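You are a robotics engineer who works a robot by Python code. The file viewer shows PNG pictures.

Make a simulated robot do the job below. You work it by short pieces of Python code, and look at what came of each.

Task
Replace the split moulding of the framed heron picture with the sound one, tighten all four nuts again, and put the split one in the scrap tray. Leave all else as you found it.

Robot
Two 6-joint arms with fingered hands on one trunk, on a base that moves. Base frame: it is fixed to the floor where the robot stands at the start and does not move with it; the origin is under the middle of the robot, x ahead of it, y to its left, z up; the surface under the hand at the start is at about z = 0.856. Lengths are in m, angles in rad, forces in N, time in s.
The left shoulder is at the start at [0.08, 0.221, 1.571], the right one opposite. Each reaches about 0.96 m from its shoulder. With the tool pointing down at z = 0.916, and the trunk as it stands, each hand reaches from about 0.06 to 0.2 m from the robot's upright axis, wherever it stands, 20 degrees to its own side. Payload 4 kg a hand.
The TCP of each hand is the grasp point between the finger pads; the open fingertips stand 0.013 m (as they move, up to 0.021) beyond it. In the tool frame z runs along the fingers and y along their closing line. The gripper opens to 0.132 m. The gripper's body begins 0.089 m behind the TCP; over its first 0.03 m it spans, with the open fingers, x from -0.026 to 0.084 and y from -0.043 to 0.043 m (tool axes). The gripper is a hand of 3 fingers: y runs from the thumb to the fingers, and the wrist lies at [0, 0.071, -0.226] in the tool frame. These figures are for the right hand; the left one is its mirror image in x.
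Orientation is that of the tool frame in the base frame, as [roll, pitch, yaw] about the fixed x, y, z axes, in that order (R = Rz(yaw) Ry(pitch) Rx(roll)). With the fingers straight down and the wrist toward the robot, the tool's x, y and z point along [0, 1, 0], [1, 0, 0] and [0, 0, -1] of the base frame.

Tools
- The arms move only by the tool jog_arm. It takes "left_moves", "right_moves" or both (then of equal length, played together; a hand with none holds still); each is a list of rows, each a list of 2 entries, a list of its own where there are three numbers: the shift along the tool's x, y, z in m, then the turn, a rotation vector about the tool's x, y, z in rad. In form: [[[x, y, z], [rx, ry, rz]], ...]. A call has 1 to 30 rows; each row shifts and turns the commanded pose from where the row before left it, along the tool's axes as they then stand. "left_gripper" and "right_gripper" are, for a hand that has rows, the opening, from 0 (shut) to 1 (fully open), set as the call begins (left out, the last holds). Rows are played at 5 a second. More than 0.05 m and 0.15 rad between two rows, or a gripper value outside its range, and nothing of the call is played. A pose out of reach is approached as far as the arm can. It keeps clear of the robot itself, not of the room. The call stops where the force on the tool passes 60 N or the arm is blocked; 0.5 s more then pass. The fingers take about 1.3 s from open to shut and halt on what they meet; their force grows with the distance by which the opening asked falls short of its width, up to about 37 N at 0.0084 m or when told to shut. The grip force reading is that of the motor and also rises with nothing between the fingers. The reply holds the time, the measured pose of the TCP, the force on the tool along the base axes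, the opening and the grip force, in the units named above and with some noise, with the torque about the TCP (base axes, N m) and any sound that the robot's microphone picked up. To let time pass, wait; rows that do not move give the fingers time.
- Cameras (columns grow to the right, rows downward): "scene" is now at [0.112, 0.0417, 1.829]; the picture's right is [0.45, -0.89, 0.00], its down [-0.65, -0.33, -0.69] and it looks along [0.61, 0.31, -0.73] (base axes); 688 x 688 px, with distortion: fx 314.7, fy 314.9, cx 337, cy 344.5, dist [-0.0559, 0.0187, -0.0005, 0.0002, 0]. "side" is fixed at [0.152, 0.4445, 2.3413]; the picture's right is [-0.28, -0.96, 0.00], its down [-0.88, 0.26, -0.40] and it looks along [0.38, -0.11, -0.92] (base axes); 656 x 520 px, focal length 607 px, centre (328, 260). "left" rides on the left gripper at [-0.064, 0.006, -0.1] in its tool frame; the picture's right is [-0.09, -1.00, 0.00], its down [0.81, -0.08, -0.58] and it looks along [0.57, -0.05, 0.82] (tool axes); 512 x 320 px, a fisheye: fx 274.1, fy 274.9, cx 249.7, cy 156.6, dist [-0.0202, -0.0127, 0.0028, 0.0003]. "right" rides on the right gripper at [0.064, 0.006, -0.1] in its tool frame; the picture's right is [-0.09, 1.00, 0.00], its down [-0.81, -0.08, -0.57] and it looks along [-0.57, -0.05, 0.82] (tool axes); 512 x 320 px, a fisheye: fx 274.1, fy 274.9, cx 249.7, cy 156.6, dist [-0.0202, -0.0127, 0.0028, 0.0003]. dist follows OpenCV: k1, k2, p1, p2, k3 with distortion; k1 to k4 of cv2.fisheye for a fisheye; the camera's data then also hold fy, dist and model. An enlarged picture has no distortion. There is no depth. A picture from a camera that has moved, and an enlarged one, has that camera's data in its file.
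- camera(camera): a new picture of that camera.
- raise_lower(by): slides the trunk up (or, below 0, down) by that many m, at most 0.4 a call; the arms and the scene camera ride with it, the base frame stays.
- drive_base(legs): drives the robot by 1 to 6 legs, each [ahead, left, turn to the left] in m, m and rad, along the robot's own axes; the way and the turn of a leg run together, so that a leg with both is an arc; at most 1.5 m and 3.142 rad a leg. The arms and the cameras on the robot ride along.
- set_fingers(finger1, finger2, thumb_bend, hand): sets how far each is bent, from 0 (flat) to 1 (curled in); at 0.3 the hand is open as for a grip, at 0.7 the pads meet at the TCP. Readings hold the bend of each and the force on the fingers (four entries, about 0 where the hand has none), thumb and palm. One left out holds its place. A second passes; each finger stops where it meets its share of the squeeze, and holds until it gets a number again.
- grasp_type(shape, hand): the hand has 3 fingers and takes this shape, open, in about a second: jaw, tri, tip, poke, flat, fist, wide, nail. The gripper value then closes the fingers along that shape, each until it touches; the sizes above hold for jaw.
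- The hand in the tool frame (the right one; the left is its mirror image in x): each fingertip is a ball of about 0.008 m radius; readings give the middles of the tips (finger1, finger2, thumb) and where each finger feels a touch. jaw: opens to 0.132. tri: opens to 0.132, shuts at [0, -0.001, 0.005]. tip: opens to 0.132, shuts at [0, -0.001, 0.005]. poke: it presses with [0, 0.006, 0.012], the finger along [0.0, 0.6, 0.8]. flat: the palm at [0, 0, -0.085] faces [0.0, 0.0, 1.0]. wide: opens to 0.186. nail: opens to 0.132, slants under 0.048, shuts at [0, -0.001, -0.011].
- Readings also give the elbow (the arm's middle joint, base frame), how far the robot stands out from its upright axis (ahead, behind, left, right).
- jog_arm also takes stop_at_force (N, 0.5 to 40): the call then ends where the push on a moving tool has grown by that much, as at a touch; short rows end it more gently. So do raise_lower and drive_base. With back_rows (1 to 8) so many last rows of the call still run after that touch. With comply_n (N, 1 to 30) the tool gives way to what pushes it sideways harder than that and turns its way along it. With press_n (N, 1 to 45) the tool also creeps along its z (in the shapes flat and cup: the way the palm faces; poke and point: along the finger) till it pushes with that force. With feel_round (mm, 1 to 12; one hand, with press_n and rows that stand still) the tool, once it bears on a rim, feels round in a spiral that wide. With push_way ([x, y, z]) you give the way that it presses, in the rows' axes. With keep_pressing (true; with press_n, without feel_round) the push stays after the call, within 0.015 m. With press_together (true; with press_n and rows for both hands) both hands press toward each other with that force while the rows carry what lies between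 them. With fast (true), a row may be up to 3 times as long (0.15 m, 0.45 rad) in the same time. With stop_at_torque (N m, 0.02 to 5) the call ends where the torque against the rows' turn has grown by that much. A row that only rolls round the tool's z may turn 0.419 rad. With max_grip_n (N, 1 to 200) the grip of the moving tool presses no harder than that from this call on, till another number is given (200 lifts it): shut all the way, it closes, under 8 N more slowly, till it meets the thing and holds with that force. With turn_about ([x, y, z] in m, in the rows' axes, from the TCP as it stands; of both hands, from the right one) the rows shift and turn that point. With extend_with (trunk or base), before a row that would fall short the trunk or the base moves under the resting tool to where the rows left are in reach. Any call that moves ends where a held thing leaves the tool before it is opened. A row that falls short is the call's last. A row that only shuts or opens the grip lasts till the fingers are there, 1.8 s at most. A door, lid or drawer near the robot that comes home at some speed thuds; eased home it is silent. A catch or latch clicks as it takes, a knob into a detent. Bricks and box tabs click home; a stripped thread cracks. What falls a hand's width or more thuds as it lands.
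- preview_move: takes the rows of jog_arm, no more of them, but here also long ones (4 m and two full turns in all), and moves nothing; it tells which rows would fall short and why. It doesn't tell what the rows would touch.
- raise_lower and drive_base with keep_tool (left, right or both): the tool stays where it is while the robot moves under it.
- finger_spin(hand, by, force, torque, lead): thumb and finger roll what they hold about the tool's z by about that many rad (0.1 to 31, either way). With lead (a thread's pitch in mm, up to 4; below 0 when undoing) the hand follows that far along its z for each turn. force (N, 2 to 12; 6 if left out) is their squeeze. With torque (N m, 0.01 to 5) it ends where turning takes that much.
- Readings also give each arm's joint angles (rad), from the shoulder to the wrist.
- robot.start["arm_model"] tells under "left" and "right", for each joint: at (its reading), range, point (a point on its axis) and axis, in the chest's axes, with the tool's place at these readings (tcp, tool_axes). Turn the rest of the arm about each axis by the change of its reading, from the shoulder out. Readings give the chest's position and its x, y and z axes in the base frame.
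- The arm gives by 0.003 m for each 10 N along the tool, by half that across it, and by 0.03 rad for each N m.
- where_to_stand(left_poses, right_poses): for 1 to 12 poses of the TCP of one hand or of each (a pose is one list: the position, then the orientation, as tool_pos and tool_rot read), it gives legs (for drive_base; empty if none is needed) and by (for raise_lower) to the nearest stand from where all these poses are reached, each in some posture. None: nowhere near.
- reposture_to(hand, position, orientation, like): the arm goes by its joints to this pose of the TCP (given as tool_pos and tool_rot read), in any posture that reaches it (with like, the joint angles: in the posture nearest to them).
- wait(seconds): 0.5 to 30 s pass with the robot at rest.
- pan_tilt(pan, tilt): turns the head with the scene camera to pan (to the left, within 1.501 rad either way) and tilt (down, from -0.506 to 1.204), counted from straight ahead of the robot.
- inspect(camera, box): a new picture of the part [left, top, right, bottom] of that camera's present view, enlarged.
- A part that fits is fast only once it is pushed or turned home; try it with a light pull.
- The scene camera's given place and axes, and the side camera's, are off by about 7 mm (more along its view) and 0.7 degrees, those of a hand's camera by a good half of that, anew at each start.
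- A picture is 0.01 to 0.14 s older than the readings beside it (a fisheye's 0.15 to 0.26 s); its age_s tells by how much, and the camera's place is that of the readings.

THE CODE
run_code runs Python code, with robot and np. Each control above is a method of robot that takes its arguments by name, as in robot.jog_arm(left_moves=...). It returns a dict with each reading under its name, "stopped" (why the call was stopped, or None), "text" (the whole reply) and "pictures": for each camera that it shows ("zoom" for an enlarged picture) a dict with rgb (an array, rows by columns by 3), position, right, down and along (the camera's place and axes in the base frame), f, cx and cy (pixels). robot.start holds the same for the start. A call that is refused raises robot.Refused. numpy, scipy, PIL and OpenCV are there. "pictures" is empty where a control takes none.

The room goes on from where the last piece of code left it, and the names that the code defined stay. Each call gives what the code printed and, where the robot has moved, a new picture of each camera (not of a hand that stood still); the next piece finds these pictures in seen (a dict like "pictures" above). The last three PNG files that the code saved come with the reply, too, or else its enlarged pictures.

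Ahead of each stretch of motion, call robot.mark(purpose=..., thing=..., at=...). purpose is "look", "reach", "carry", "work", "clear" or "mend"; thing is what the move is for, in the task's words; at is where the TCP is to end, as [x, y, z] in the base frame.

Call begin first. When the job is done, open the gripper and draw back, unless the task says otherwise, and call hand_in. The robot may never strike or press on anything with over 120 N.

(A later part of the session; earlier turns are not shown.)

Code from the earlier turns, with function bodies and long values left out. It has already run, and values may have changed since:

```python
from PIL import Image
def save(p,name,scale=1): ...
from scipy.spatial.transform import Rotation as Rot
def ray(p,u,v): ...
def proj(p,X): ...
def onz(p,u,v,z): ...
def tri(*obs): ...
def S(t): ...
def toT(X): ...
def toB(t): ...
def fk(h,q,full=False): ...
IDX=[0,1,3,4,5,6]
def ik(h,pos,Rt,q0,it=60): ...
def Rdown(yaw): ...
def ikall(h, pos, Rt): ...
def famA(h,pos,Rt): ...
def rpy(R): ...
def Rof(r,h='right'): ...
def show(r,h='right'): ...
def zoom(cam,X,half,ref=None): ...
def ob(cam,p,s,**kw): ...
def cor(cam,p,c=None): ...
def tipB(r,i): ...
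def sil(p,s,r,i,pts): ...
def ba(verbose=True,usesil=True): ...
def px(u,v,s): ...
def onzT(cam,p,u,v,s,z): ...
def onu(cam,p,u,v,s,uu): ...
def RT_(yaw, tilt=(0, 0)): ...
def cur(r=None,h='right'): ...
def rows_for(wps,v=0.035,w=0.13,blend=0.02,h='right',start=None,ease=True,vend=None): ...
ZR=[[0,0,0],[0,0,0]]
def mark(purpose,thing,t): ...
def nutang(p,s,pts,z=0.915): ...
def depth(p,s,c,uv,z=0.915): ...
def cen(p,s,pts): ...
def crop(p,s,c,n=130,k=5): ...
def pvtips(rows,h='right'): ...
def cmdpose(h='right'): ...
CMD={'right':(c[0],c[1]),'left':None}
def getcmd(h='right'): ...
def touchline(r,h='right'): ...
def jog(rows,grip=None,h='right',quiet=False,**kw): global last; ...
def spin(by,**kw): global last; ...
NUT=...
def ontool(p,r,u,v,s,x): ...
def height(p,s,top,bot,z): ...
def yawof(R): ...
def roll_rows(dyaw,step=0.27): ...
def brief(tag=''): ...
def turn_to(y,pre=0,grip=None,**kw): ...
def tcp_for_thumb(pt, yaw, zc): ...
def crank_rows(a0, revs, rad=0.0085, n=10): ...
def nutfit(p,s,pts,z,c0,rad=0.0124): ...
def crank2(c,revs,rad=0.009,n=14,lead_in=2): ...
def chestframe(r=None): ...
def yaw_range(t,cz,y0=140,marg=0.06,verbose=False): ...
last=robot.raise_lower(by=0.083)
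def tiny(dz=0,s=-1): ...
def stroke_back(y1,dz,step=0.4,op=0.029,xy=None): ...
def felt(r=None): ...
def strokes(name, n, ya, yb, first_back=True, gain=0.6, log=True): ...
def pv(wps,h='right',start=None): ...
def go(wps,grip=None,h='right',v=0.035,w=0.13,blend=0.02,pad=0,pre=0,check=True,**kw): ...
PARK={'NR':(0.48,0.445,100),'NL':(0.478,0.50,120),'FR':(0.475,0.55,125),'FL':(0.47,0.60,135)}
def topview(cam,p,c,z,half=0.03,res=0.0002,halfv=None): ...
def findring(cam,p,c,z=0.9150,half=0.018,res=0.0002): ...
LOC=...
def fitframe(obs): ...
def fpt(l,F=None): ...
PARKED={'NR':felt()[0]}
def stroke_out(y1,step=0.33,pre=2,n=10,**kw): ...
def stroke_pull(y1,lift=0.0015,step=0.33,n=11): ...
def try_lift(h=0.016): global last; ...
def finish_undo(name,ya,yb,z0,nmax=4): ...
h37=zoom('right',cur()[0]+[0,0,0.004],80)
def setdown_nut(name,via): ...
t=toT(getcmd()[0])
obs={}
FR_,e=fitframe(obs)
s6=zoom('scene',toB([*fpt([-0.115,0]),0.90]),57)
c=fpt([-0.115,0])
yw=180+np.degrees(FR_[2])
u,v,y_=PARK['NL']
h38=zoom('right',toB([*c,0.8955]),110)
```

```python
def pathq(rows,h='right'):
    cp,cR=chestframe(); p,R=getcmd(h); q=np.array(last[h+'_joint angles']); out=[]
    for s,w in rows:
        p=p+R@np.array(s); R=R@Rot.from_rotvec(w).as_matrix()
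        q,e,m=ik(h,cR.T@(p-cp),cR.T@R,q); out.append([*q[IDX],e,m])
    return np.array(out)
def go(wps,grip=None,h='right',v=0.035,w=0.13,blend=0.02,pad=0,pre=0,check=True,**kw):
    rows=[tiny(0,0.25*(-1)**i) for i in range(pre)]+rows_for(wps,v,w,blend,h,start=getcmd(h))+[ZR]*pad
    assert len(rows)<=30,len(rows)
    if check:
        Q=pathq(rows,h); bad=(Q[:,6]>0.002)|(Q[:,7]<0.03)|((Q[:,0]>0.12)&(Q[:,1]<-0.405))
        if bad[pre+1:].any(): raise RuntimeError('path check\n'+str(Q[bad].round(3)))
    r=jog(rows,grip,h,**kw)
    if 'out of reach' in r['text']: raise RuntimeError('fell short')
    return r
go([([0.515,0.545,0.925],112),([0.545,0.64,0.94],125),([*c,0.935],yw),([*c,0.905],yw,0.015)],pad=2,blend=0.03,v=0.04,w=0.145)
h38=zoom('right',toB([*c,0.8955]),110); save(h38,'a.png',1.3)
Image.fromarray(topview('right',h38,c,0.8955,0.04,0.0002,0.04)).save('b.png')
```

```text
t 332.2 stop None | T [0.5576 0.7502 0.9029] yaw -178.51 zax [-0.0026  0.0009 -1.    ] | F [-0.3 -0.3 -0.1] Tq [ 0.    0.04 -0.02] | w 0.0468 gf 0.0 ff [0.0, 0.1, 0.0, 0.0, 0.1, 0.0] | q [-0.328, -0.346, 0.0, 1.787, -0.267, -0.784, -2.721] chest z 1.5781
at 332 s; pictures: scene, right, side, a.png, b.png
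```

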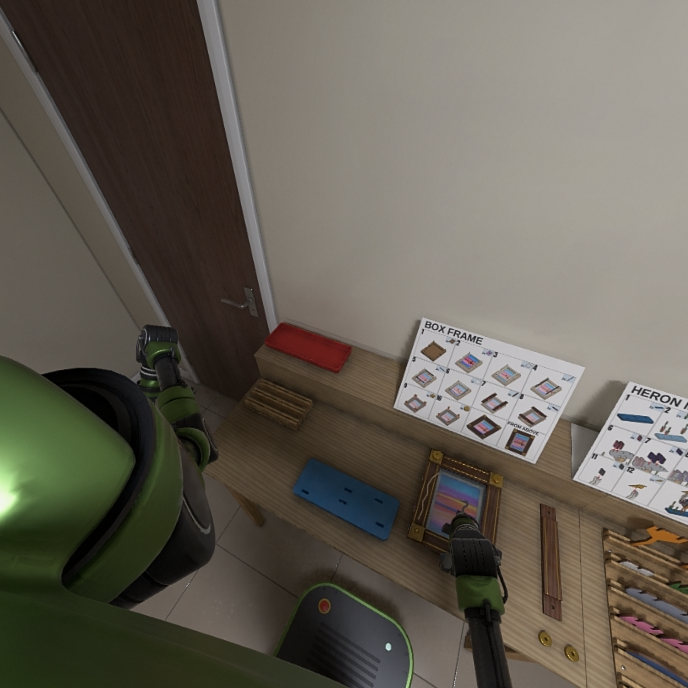

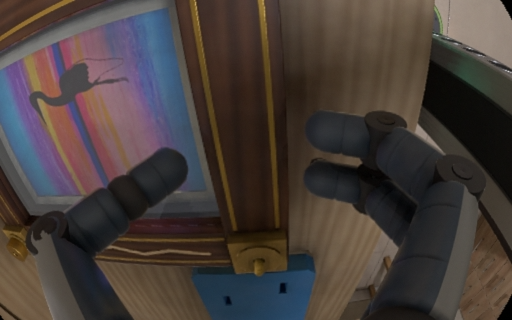

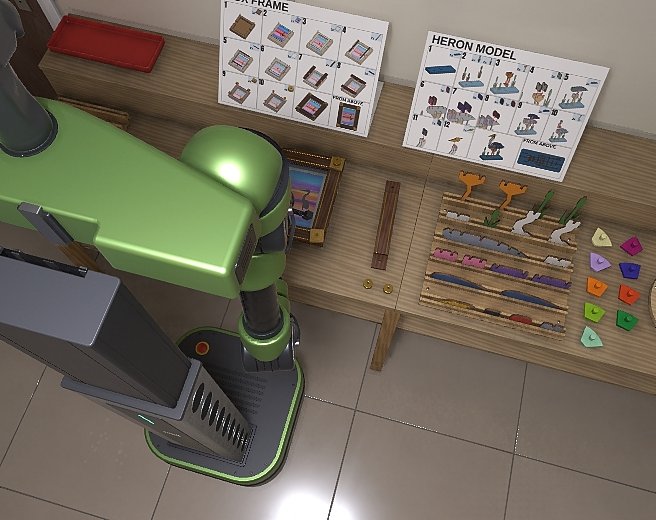

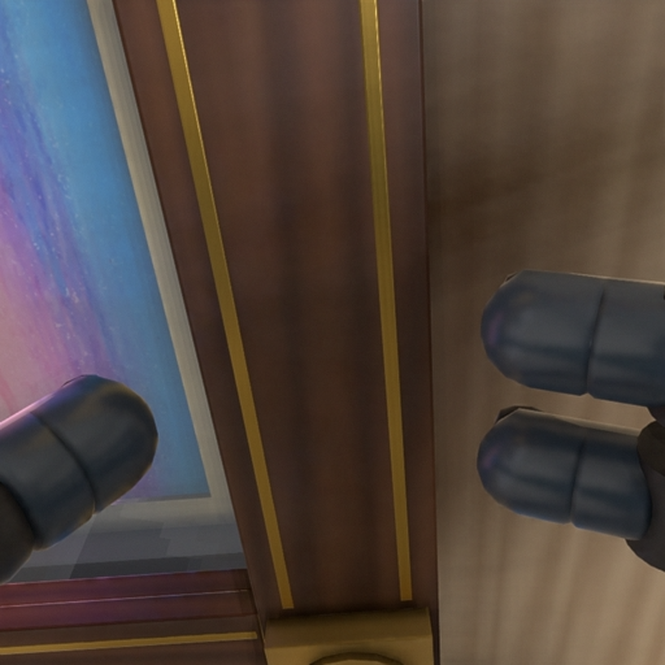

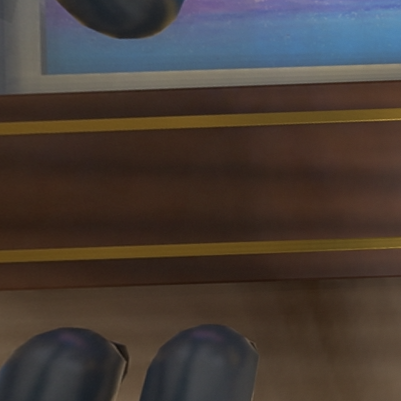

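```python
go([([0.5597,0.7486,0.8835],181.7)],v=0.007,stop_at_force=5)
jog([ZR],grip=0.0,max_grip_n=16)
t=np.array(last['right_fingertips']); ym=((t[0,1]+t[1,1])/2+t[2,1])/2; print('centre by touch',toT(cur()[0]+Rof(last)@[0,ym,0]))
h39=zoom('right',cur()[0]+[0,0,0.005],130); save(h39,'a.png',1.3)
```

```text
t 333.8 stop None | T [0.559  0.7495 0.8831] yaw -178.51 zax [-0.0026  0.0009 -1.    ] | F [-0.1  0.3  0. ] Tq [ 0.03 -0.01  0.02] | w 0.0468 gf 0.2 ff [0.0, 0.0, 0.1, 0.0, 0.0, 0.0] | q [-0.319, -0.33, 0.0, 1.71, -0.278, -0.724, -2.707] chest z 1.5781
t 335.0 stop None | T [0.5591 0.7495 0.8828] yaw -178.51 zax [-0.0026  0.0009 -1.    ] | F [-0.3  0.4  1.1] Tq [0.03 0.01 0.03] | w 0.0364 gf 15.6 ff [6.6, 6.6, 0.0, 0.0, 12.0, 0.0] | q [-0.319, -0.33, 0.0, 1.71, -0.278, -0.724, -2.707] chest z 1.5781
   tips [[0.0118, 0.0255, -0.0109], [-0.0121, 0.026, -0.0106], [-0.0008, -0.0252, -0.0126]] touch [[0.0121, 0.0198, -0.0116], [-0.0122, 0.0199, -0.011], [0.0004, -0.0198, -0.011]]
centre by touch [0.5588 0.7494 0.8828]
at 335 s; pictures: scene, right, side, a.png
```

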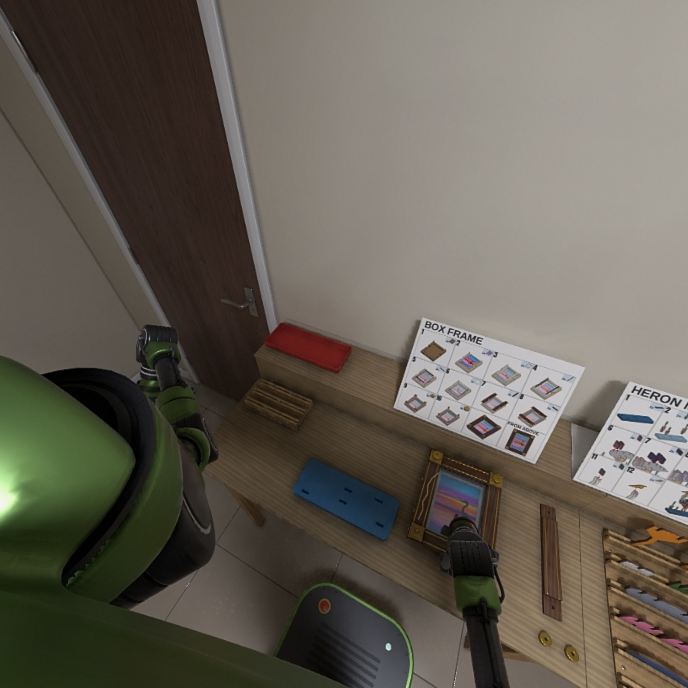

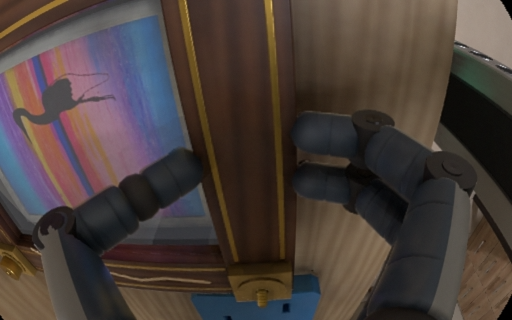

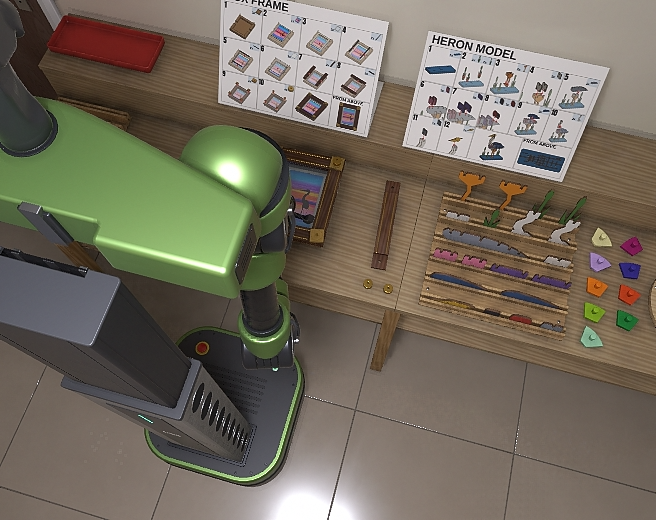

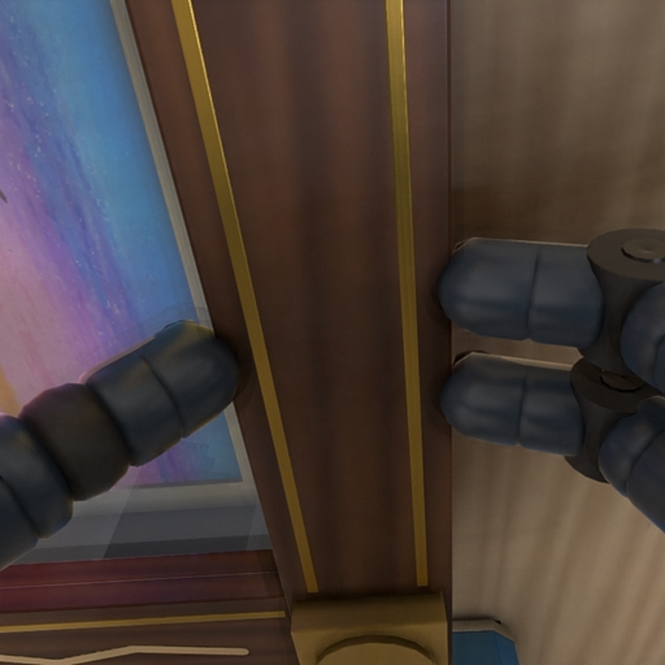

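```python
r39=last
def totool(p,r,u,v,s,zt):
    o,d=ray(cor('right',p),*px(u,v,s)); P0,R0=cur(r); o=R0.T@(o-P0); d=R0.T@d; return o+d*(zt-o[2])/d[2]
for a,b in (((182,2),(393,2)),((311,590),(422,584))):
    A=totool(h39,r39,*a,1.3,-0.0127); B=totool(h39,r39,*b,1.3,-0.0127); print(A,B,(A+B)/2,B[1]-A[1])
mark('work','framed heron picture, drawn clear of the riser',[0.511,0.764,0.8835])
go([([0.511,0.764,0.8835],180)],v=0.007,pad=1,stop_at_force=25)
obs={}
for k in ('FL','FR'):
    g=NUT[k]+[-0.045,0.012]
    z=zoom('scene',toB([*g,0.915]),57); obs[k],sc=findring('scene',z,g); print(k,obs[k],sc)
```

```text
[ 0.0571 -0.0127 -0.0127] [ 0.0545  0.0135 -0.0127] [ 0.0558  0.0004 -0.0127] 0.026132707949981786
[-0.0658 -0.0123 -0.0127] [-0.066   0.0139 -0.0127] [-0.0659  0.0008 -0.0127] 0.026169222426164276
t 336.6 stop stopped in row 5 (right hand): the force on the tool changed by as much as was asked; the commanded pose now lies on the row's line, as far along as the tool got | T [0.5503 0.7553 0.8859] yaw -178.73 zax [ 0.0116 -0.0007 -0.9999] | F [-0.8  0.8  1.5] Tq [ 0.06 -0.04  0.  ] | w 0.0287 gf 15.8 ff [5.7, 7.9, 0.1, 0.0, 11.8, 0.0] | q [-0.356, -0.356, 0.0, 1.74, -0.319, -0.726, -2.646] chest z 1.5768
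   tips [[0.0121, 0.0205, -0.0117], [-0.012, 0.022, -0.0116], [0.0001, -0.0222, -0.014]] touch [[0.0118, 0.0159, -0.0078], [-0.0114, 0.0184, -0.0037], [-0.0002, -0.0221, -0.0032]]
   >> ["stopped in row 5 (right hand): the force on the tool changed by as much as was asked; the commanded pose now lies on the row's line, as far along as the tool got"]
FL [0.7297 0.8686] 0.41
FR [0.7515 0.6767] 0.37
at 337 s; pictures: scene, right, side, 404_zoom.png, 406_zoom.png
```

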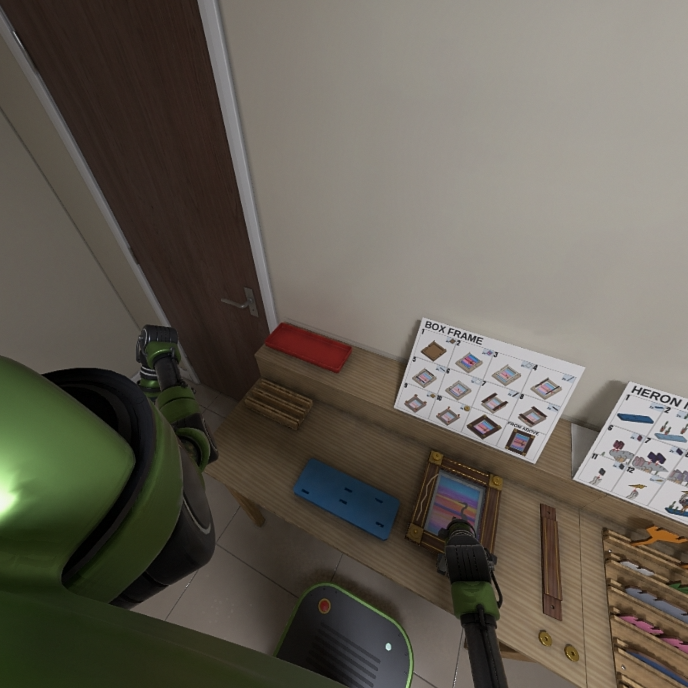

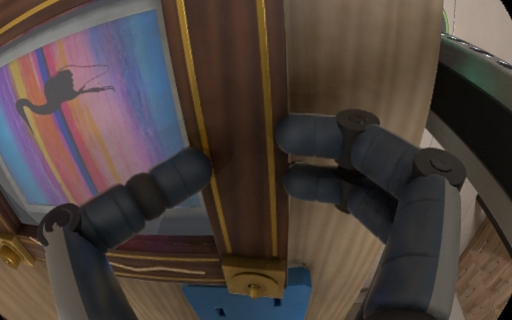

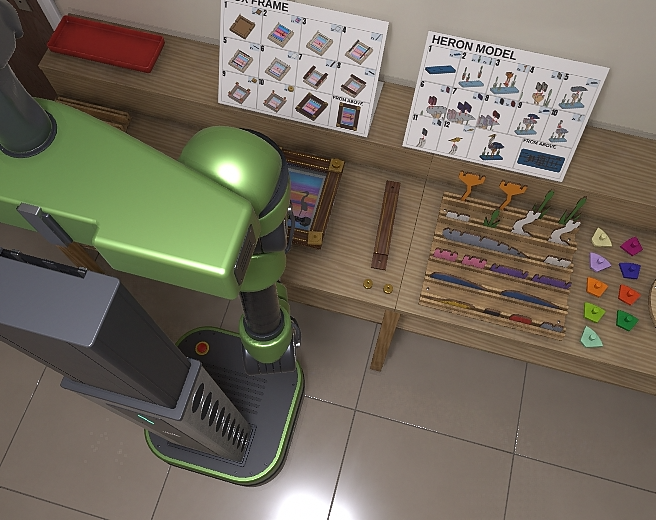

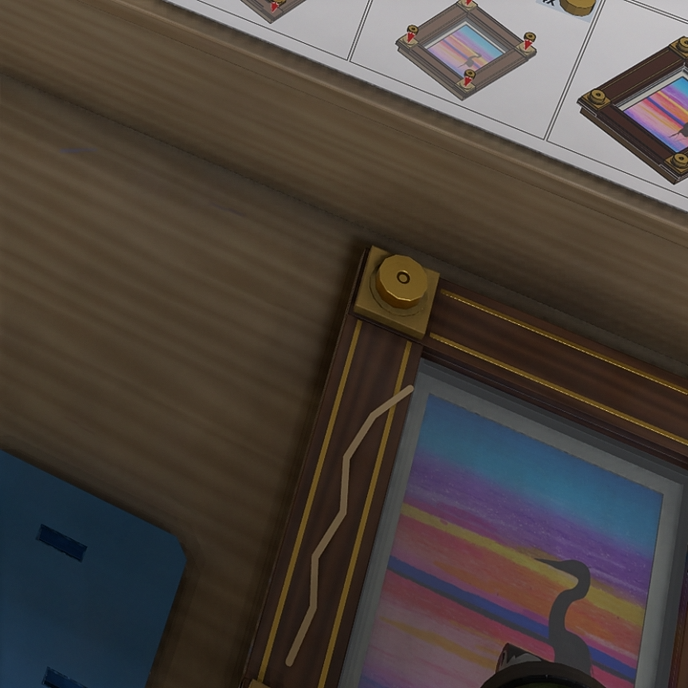

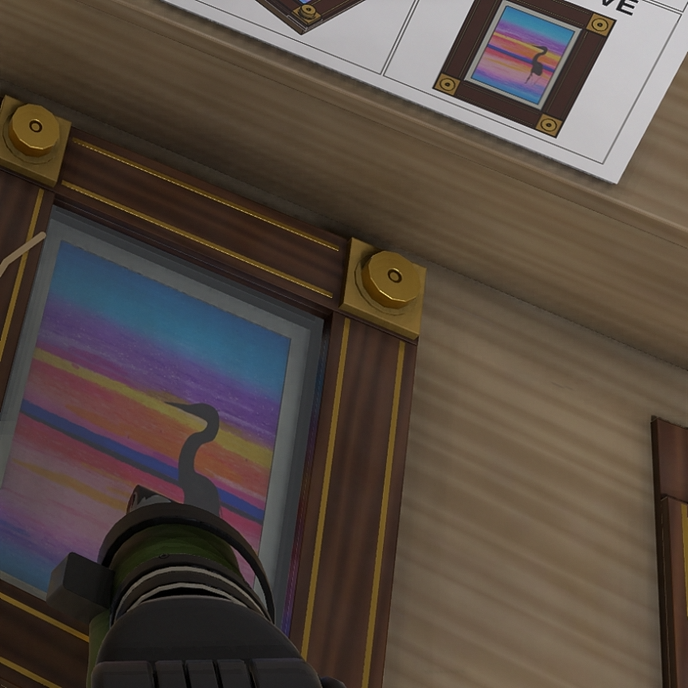

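```python
def measure_frame(keys,guess=None,half=0.018,z=0.9150):
    global FR_
    obs={}
    for k in keys:
        g=fpt(LOC[k],guess); zz=zoom('scene',toB([*g,z]),57); o,sc=findring('scene',zz,g,z,half); print('  ',k,o,sc)
        if sc>0.65: obs[k]=o
    if len(obs)>1:
        FR_,e=fitframe(obs); print('frame',FR_[:2],'%.2f deg'%np.degrees(FR_[2]),'res %.4f'%e)
        for k in NUT: NUT[k]=fpt(LOC[k])
measure_frame(['FL','FR'],FR_+[-0.009,0.005,0])
c=fpt([-0.115,0]); yw=180+np.degrees(FR_[2]); print(c,yw)
mark('mend','near short moulding',[*c,0.8825])
go([([c[0]+0.0005,c[1],0.8825],yw)],grip=0.046,pre=3,pad=1,v=0.002)
jog([ZR],grip=0.0,max_grip_n=15)
r40=last; h40=zoom('right',cur()[0]+[0,0,0.005],160); save(h40,'a.png',1.3)
s7=zoom('scene',toB([*c,0.90]),57)
```

```text
FL [0.7811 0.8442] 0.9
   FR [0.7829 0.6643] 0.88
frame [0.667  0.7531] 0.58 deg res 0.0000
[0.552  0.7519] 180.58388578070213
t 338.4 stop None | T [0.5519 0.7514 0.8821] yaw -179.25 zax [ 0.0007 -0.005  -1.    ] | F [0.2 0.3 0.2] Tq [-0.02  0.01  0.01] | w 0.0466 gf 0.1 ff [0.0, 0.0, 0.1, 0.1, 0.0, 0.0] | q [-0.349, -0.342, 0.0, 1.717, -0.323, -0.73, -2.642] chest z 1.5757
t 339.4 stop None | T [0.5519 0.7514 0.8816] yaw -179.25 zax [ 0.0007 -0.005  -1.    ] | F [-0.2  0.1  0.5] Tq [-0.02  0.02 -0.01] | w 0.0362 gf 15.3 ff [5.5, 5.6, 0.0, 0.0, 11.1, 0.1] | q [-0.349, -0.342, 0.0, 1.716, -0.323, -0.73, -2.642] chest z 1.5756
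   tips [[0.0122, 0.0259, -0.0107], [-0.0123, 0.0259, -0.0102], [0.0005, -0.0256, -0.0134]] touch [[0.0119, 0.0216, -0.0115], [-0.0115, 0.0196, -0.0116], [0.0009, -0.0201, -0.012]]
at 339 s; pictures: scene, right, side, a.png
```

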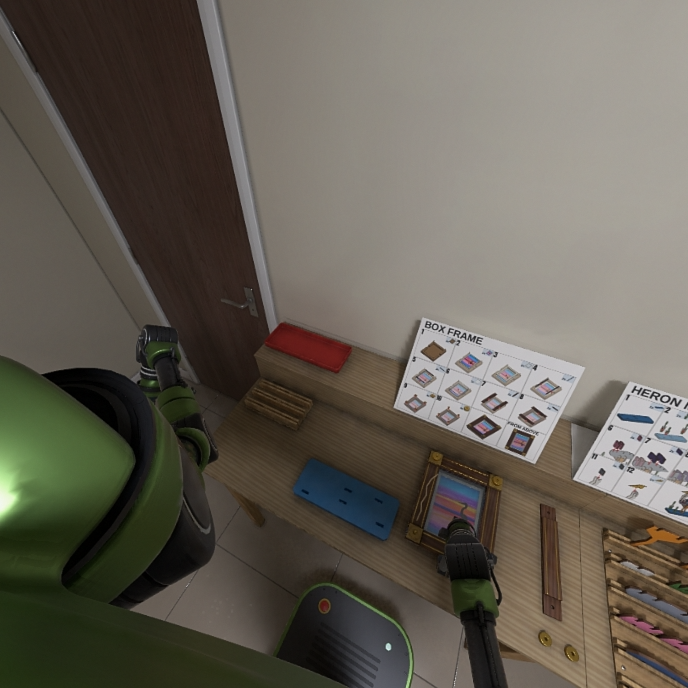

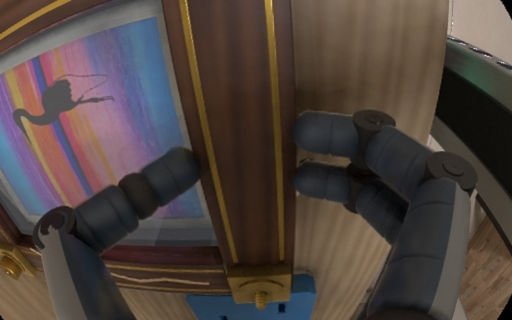

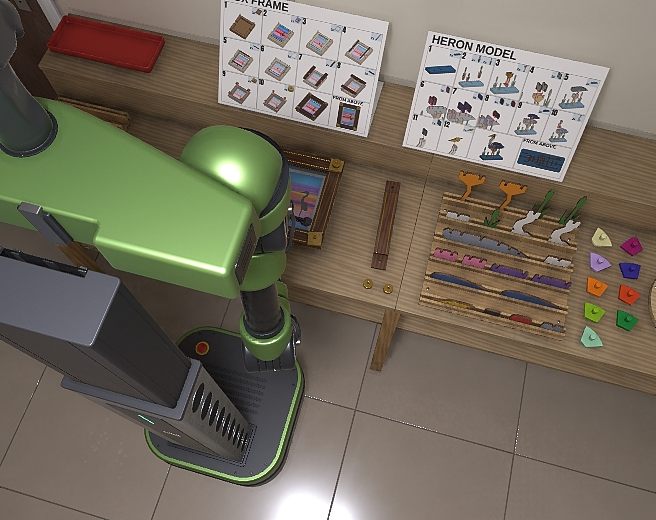

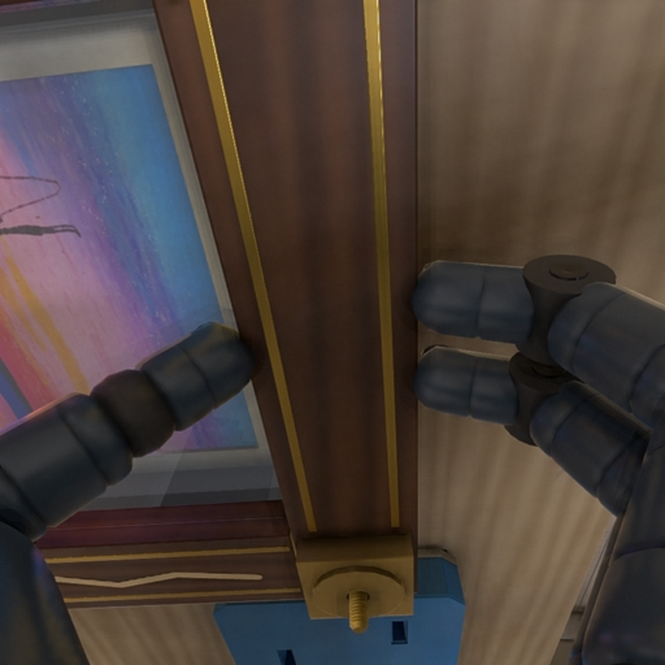

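```python
t=toT(getcmd()[0]); mark('carry','near short moulding with its corner plates',[0.64,0.572,0.85])
go([([t[0],t[1],0.893],None,0.003),([t[0],t[1],0.921],None,0.005)],stop_at_force=7,pad=1,blend=0)
h41=zoom('right',cur()[0]+[0,0,0.005],160); save(h41,'a.png',1.3); r41=last
s8=zoom('scene',toB([*c,0.93]),57); save(s8,'b.png',1)
```

```text
t 341.2 stop stopped in row 7 (right hand): the held thing left the tool; the commanded pose is now the measured one | T [0.5461 0.7504 0.8911] yaw -179.42 zax [-0.0025 -0.009  -1.    ] | F [-5.6  0.3  1.6] Tq [-0.02 -0.03 -0.03] | w 0.0185 gf 14.8 ff [4.8, 3.8, 0.0, 0.0, 4.6, 0.0] | q [-0.354, -0.36, 0.0, 1.761, -0.319, -0.763, -2.648] chest z 1.5772
   tips [[0.0116, 0.0179, -0.012], [-0.0123, 0.0172, -0.0108], [0.0006, -0.011, -0.0168]] touch [[0.0118, 0.0119, -0.0052], [-0.0155, 0.0129, -0.0037], [-0.0053, -0.0088, -0.0075]]
   >> ['stopped in row 7 (right hand): the held thing left the tool; the commanded pose is now the measured one']
at 341 s; pictures: scene, right, side, a.png, b.png
```

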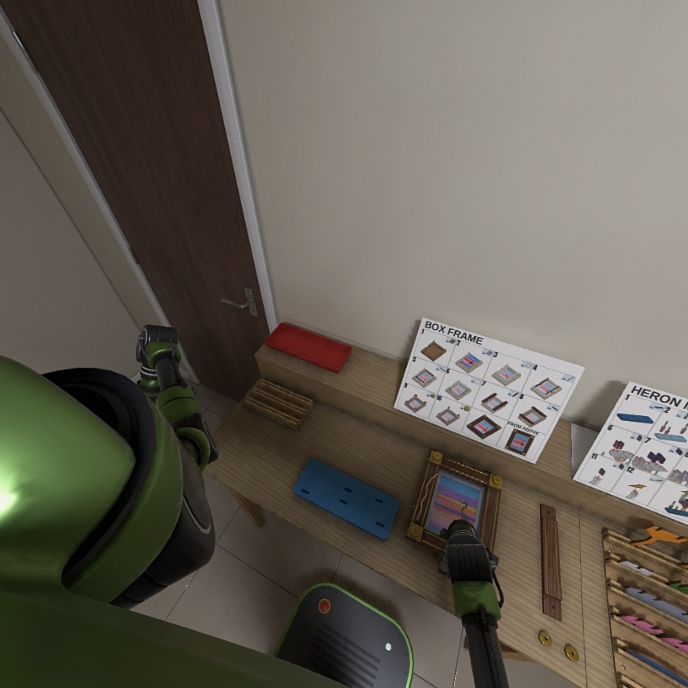

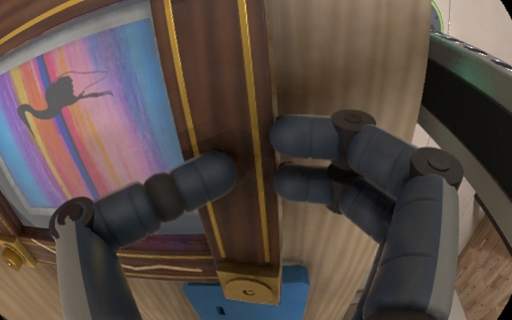

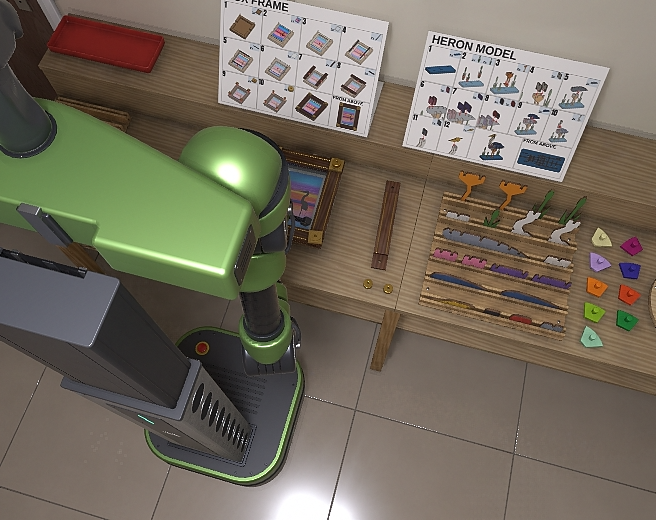

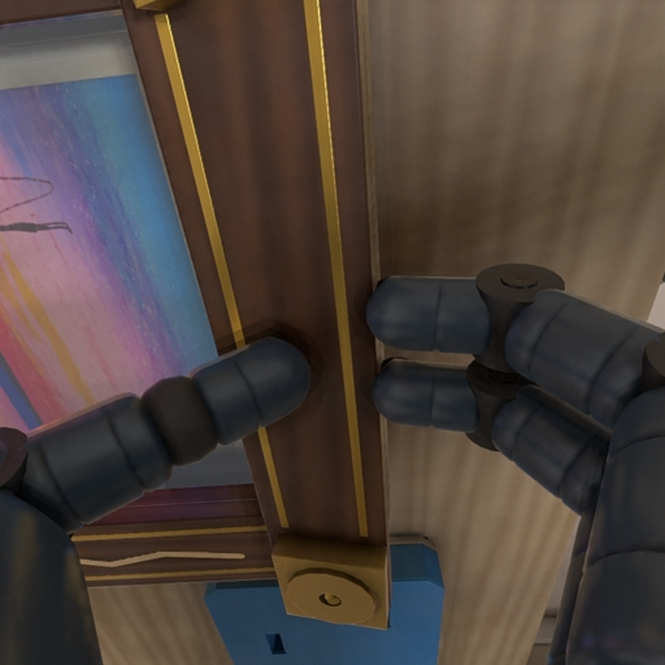

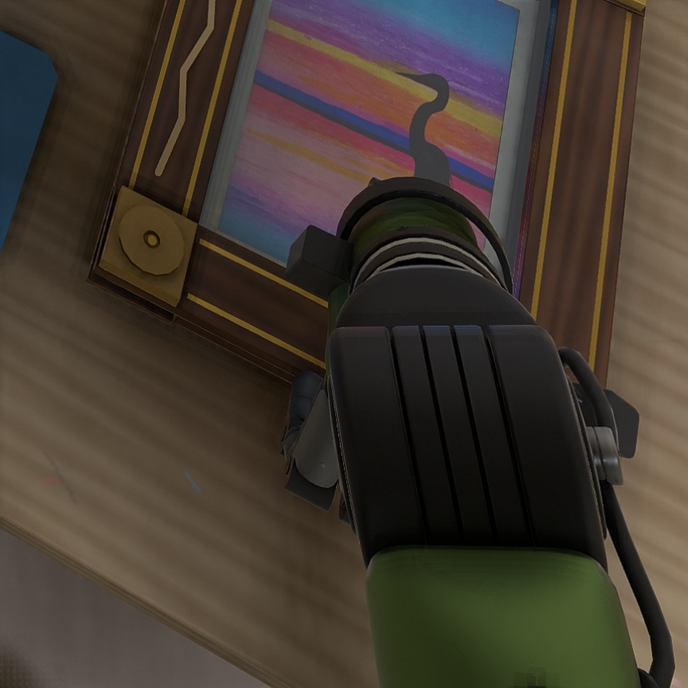

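```python
def pair3(p,r,a,b,s,W=0.0261):
    A=totool(p,r,*a,s,0); B=totool(p,r,*b,s,0); o=Rof(r).T@(cor('right',p)['position']-cur(r)[0]); k=W/np.linalg.norm(A-B); return o+k*((A+B)/2-o)
print('before',pair3(h40,r40,(199,2),(371,2),1.3),pair3(h40,r40,(311,529),(396,526),1.3))
print('now',pair3(h41,r41,(163,16),(311,6),1.3),pair3(h41,r41,(284,526),(363,534),1.3))
d3=zoom('side',toB([*NUT['NR'],0.90]),55); save(d3,'a.png',1.2)
h42=zoom('right',toB([*NUT['NL'],0.905]),50); save(h42,'b.png',1.2)
```

```text
before [ 0.0668 -0.0004 -0.0125] [-0.0644 -0.0001 -0.0145]
now [ 0.0677 -0.0102 -0.001 ] [-0.0704 -0.0091 -0.0103]
at 341 s; pictures: a.png, b.png
```

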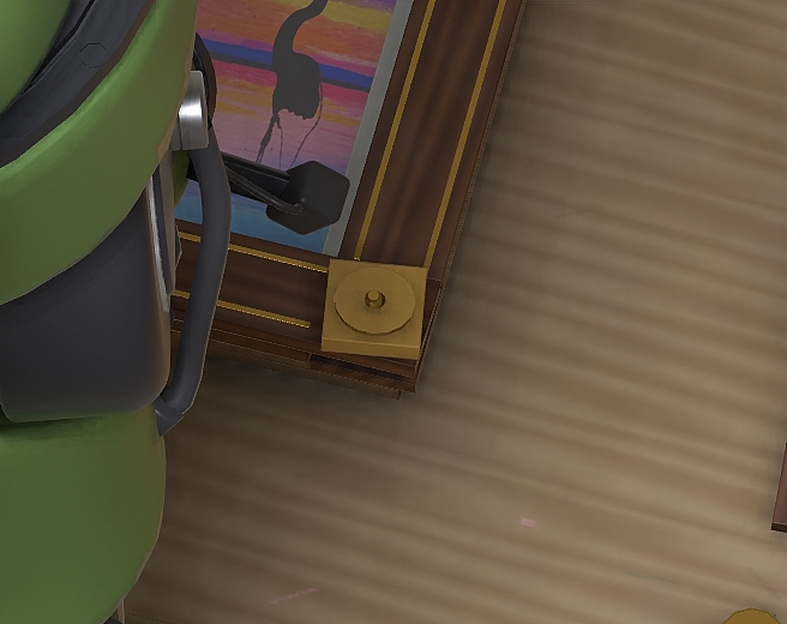

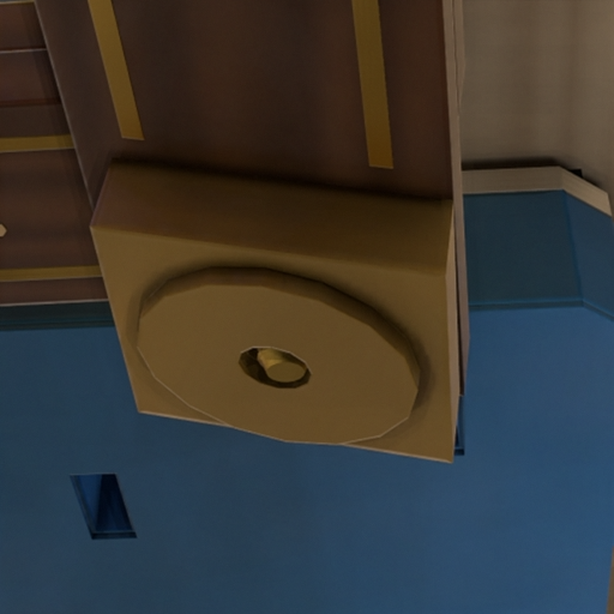

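```python
mark('mend','near short moulding',[*c,0.881])
t=toT(getcmd()[0]); print(t)
go([([c[0],c[1],0.890],yw)],grip=0.046,pre=3,pad=2,v=0.003,check=False)
h43=zoom('right',cur()[0]+[0,0,0.005],160); save(h43,'a.png',1.3); r43=last
d3=zoom('side',toB([*NUT['NR'],0.90]),55); save(d3,'b.png',1)
measure_frame(['FL','FR'])
```

```text
[0.5495 0.7513 0.8925]
t 343.3 stop None | T [0.5519 0.7506 0.8903] yaw -179.31 zax [-0.0005 -0.007  -1.    ] | F [0.5 0.8 0.1] Tq [-0.02  0.03 -0.01] | w 0.0458 gf 0.1 ff [0.0, 0.1, 0.0, 0.0, 0.0, 0.0] | q [-0.347, -0.347, 0.0, 1.747, -0.314, -0.756, -2.656] chest z 1.577
   FL [0.7839 0.8444] 0.89
   FR [0.7863 0.6644] 0.87
frame [0.6701 0.7529] 0.77 deg res 0.0000
at 343 s; pictures: scene, right, side, a.png, b.png
```

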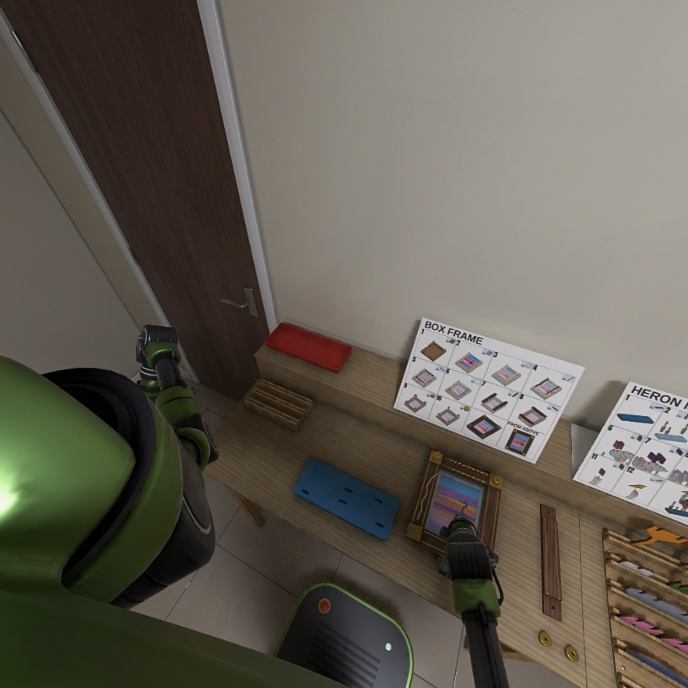

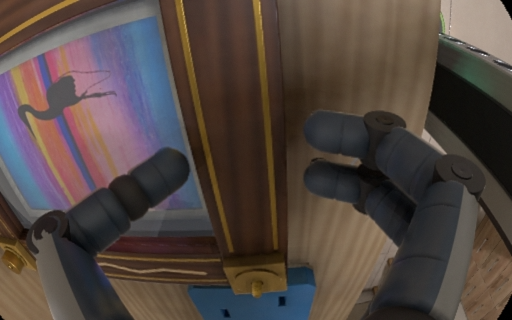

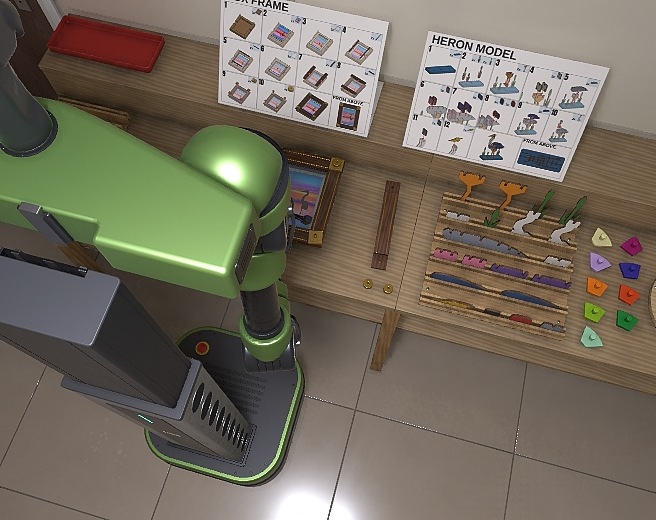

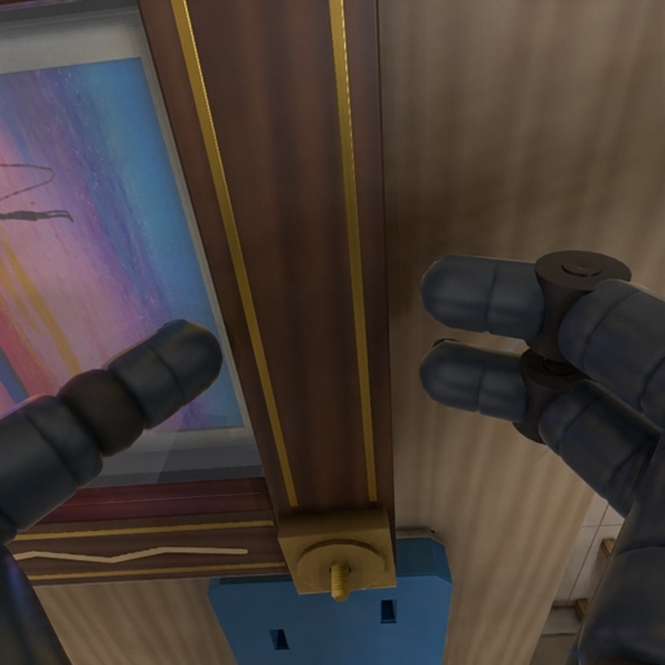

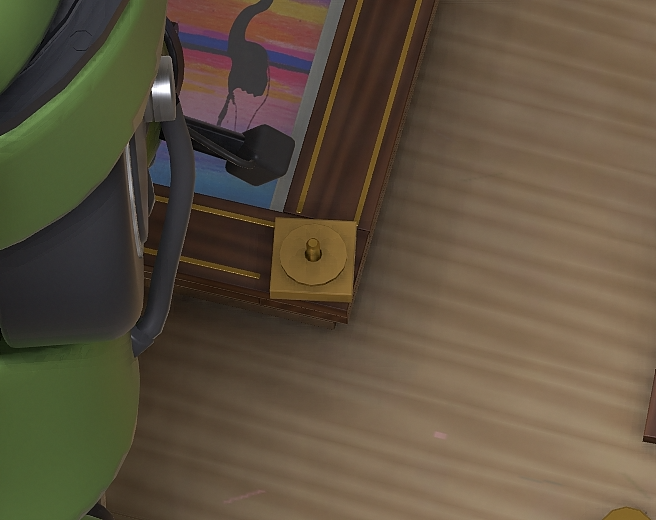

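```python
def stripeT(p,r,a,b,s):
    return toT(cur(r)[0]+Rof(r)@pair3(p,r,a,b,s))
A=stripeT(h43,r43,(179,2),(337,2),1.3); B=stripeT(h43,r43,(293,504),(373,499),1.3); print(A,B,np.degrees(np.arctan2(A[0]-B[0],B[1]-A[1])))
c=fpt([-0.115,0]); yw=180+np.degrees(FR_[2]); print(c,yw)
mark('reach','near short moulding',[*c,0.880])
go([([c[0]+0.0005,c[1],0.883],yw,0.004),([c[0]+0.0005,c[1],0.876],yw,0.001)],stop_at_force=2,blend=0,check=False)
```

```text
[0.5581 0.6834 0.8953] [0.5556 0.8161 0.8947] 1.0661298057866593
[0.5551 0.7513] 180.77485460099092
t 345.5 stop None | T [0.5554 0.7508 0.876 ] yaw -179.37 zax [ 0.0025  0.004  -1.    ] | F [ 0.1 -0.8  2.1] Tq [-0.04 -0.06 -0.02] | w 0.0458 gf 0.1 ff [0.0, 0.1, 0.0, 0.0, 1.8, 0.0] | q [-0.333, -0.333, 0.0, 1.696, -0.307, -0.709, -2.658] chest z 1.577
   tips [[0.0127, 0.0313, -0.0114], [-0.0124, 0.0311, -0.0106], [0.0, -0.0316, -0.0114]] touch [None, None, [0.0003, -0.0316, -0.0014]]
at 346 s; pictures: scene, right, side
```

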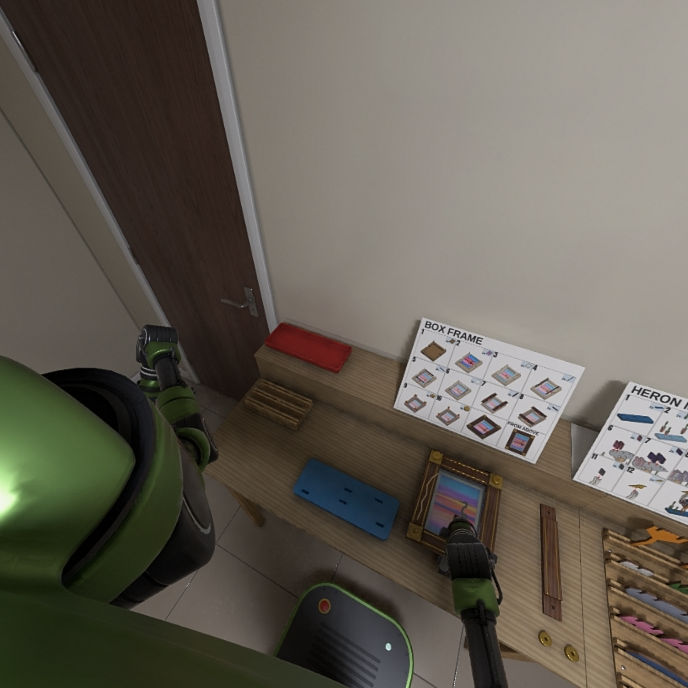

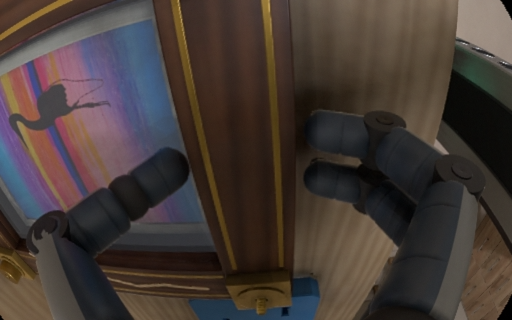

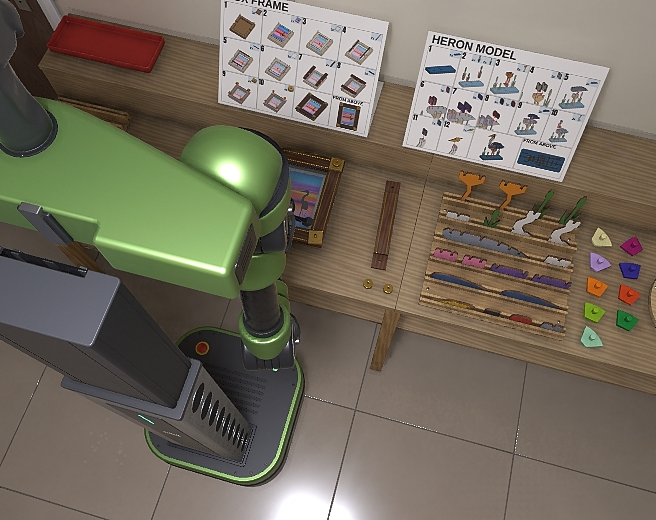

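```python
mark('work','framed heron picture, drawn clear of the riser',[0.511,0.764,0.8775])
go([([c[0]+0.0012,c[1],0.8772],yw)],grip=0.0,max_grip_n=12,pad=4,check=False)
go([([0.540,0.7565,0.8772],180.4)],v=0.003,stop_at_force=25,check=False)
measure_frame(['FL','FR'],FR_+[-0.008,0.003,0])
h44=zoom('right',cur()[0]+[0,0,0.005],160); save(h44,'a.png',1)
```

```text
t 346.8 stop None | T [0.557  0.7516 0.8756] yaw -179.37 zax [ 0.0005  0.004  -1.    ] | F [-0.   0.6  0.3] Tq [ 0.   -0.02 -0.04] | w 0.0347 gf 11.6 ff [5.0, 4.9, 0.0, 0.0, 9.9, 0.0] | q [-0.333, -0.332, 0.0, 1.695, -0.305, -0.71, -2.66] chest z 1.5769
   tips [[0.0126, 0.025, -0.0111], [-0.0112, 0.0251, -0.01], [-0.0004, -0.025, -0.0122]] touch [[0.0118, 0.0204, -0.0116], [-0.0119, 0.0196, -0.0104], [-0.0003, -0.0198, -0.0137]]
t 348.6 stop None | T [0.5448 0.7567 0.8794] yaw -179.37 zax [ 0.0035  0.006  -1.    ] | F [9.4 0.8 3.4] Tq [0.01 0.15 0.01] | w 0.0326 gf 12.0 ff [3.0, 2.5, 0.0, 0.0, 14.6, 0.1] | q [-0.372, -0.36, 0.0, 1.721, -0.34, -0.717, -2.602] chest z 1.5777
   tips [[0.0122, 0.0201, -0.0119], [-0.0123, 0.021, -0.0124], [-0.0005, -0.0266, -0.0115]] touch [[0.0116, 0.0158, -0.0053], [-0.0112, 0.0162, -0.005], [0.0003, -0.0238, -0.0115]]
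   FL [0.7791 0.8446] 0.9
   FR [0.7803 0.6646] 0.88
frame [0.6647 0.7539] 0.39 deg res 0.0000
at 349 s; pictures: scene, right, side, a.png
```

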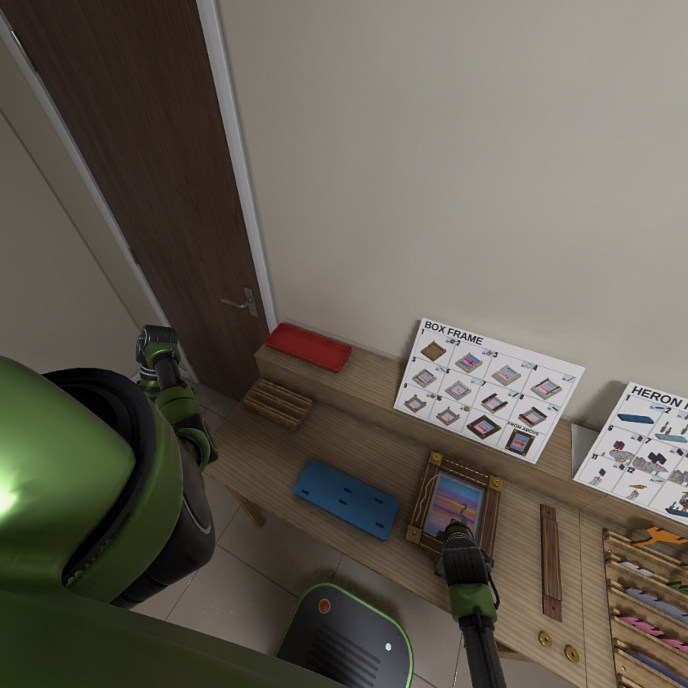

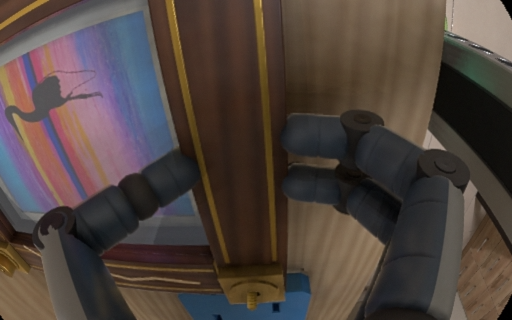

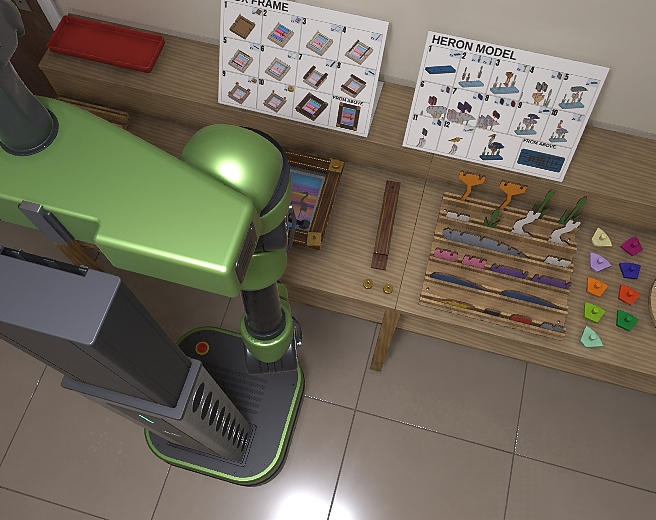

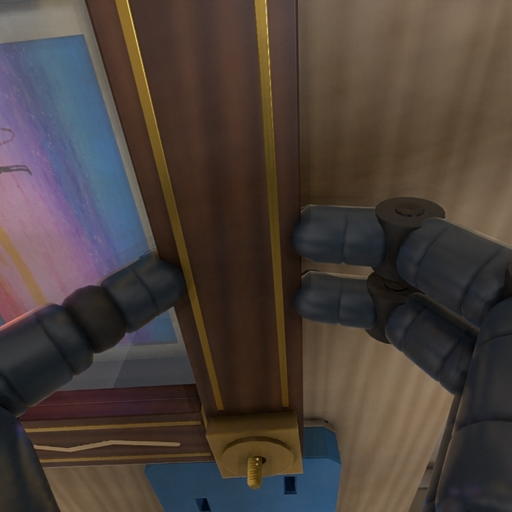

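```python
go([([0.503,0.768,0.8755],180.0)],v=0.003,stop_at_force=18)
measure_frame(['FL','FR'],FR_+[-0.03,0.008,0])
h44=zoom('right',cur()[0]+[0,0,0.005],160); save(h44,'a.png',1)
```

```text
t 352.0 stop None | T [0.5089 0.7681 0.8784] yaw 179.89 zax [ 0.0036  0.003  -1.    ] | F [10.9 -3.   5.5] Tq [ 0.02  0.08 -0.08] | w 0.0326 gf 12.1 ff [2.9, 2.5, 0.0, 0.0, 16.3, 0.0] | q [-0.497, -0.428, 0.0, 1.765, -0.461, -0.749, -2.402] chest z 1.5777
   tips [[0.0122, 0.0201, -0.0119], [-0.0113, 0.0202, -0.0124], [-0.0005, -0.0266, -0.0115]] touch [[0.0154, 0.0161, -0.0045], [-0.0074, 0.0151, -0.0047], [-0.0006, -0.0241, -0.0123]]
   FL [0.7455 0.8472] 0.9
   FR [0.7411 0.6674] 0.88
frame [0.6283 0.7601] -1.39 deg res 0.0001
at 352 s; pictures: scene, right, side, a.png
```

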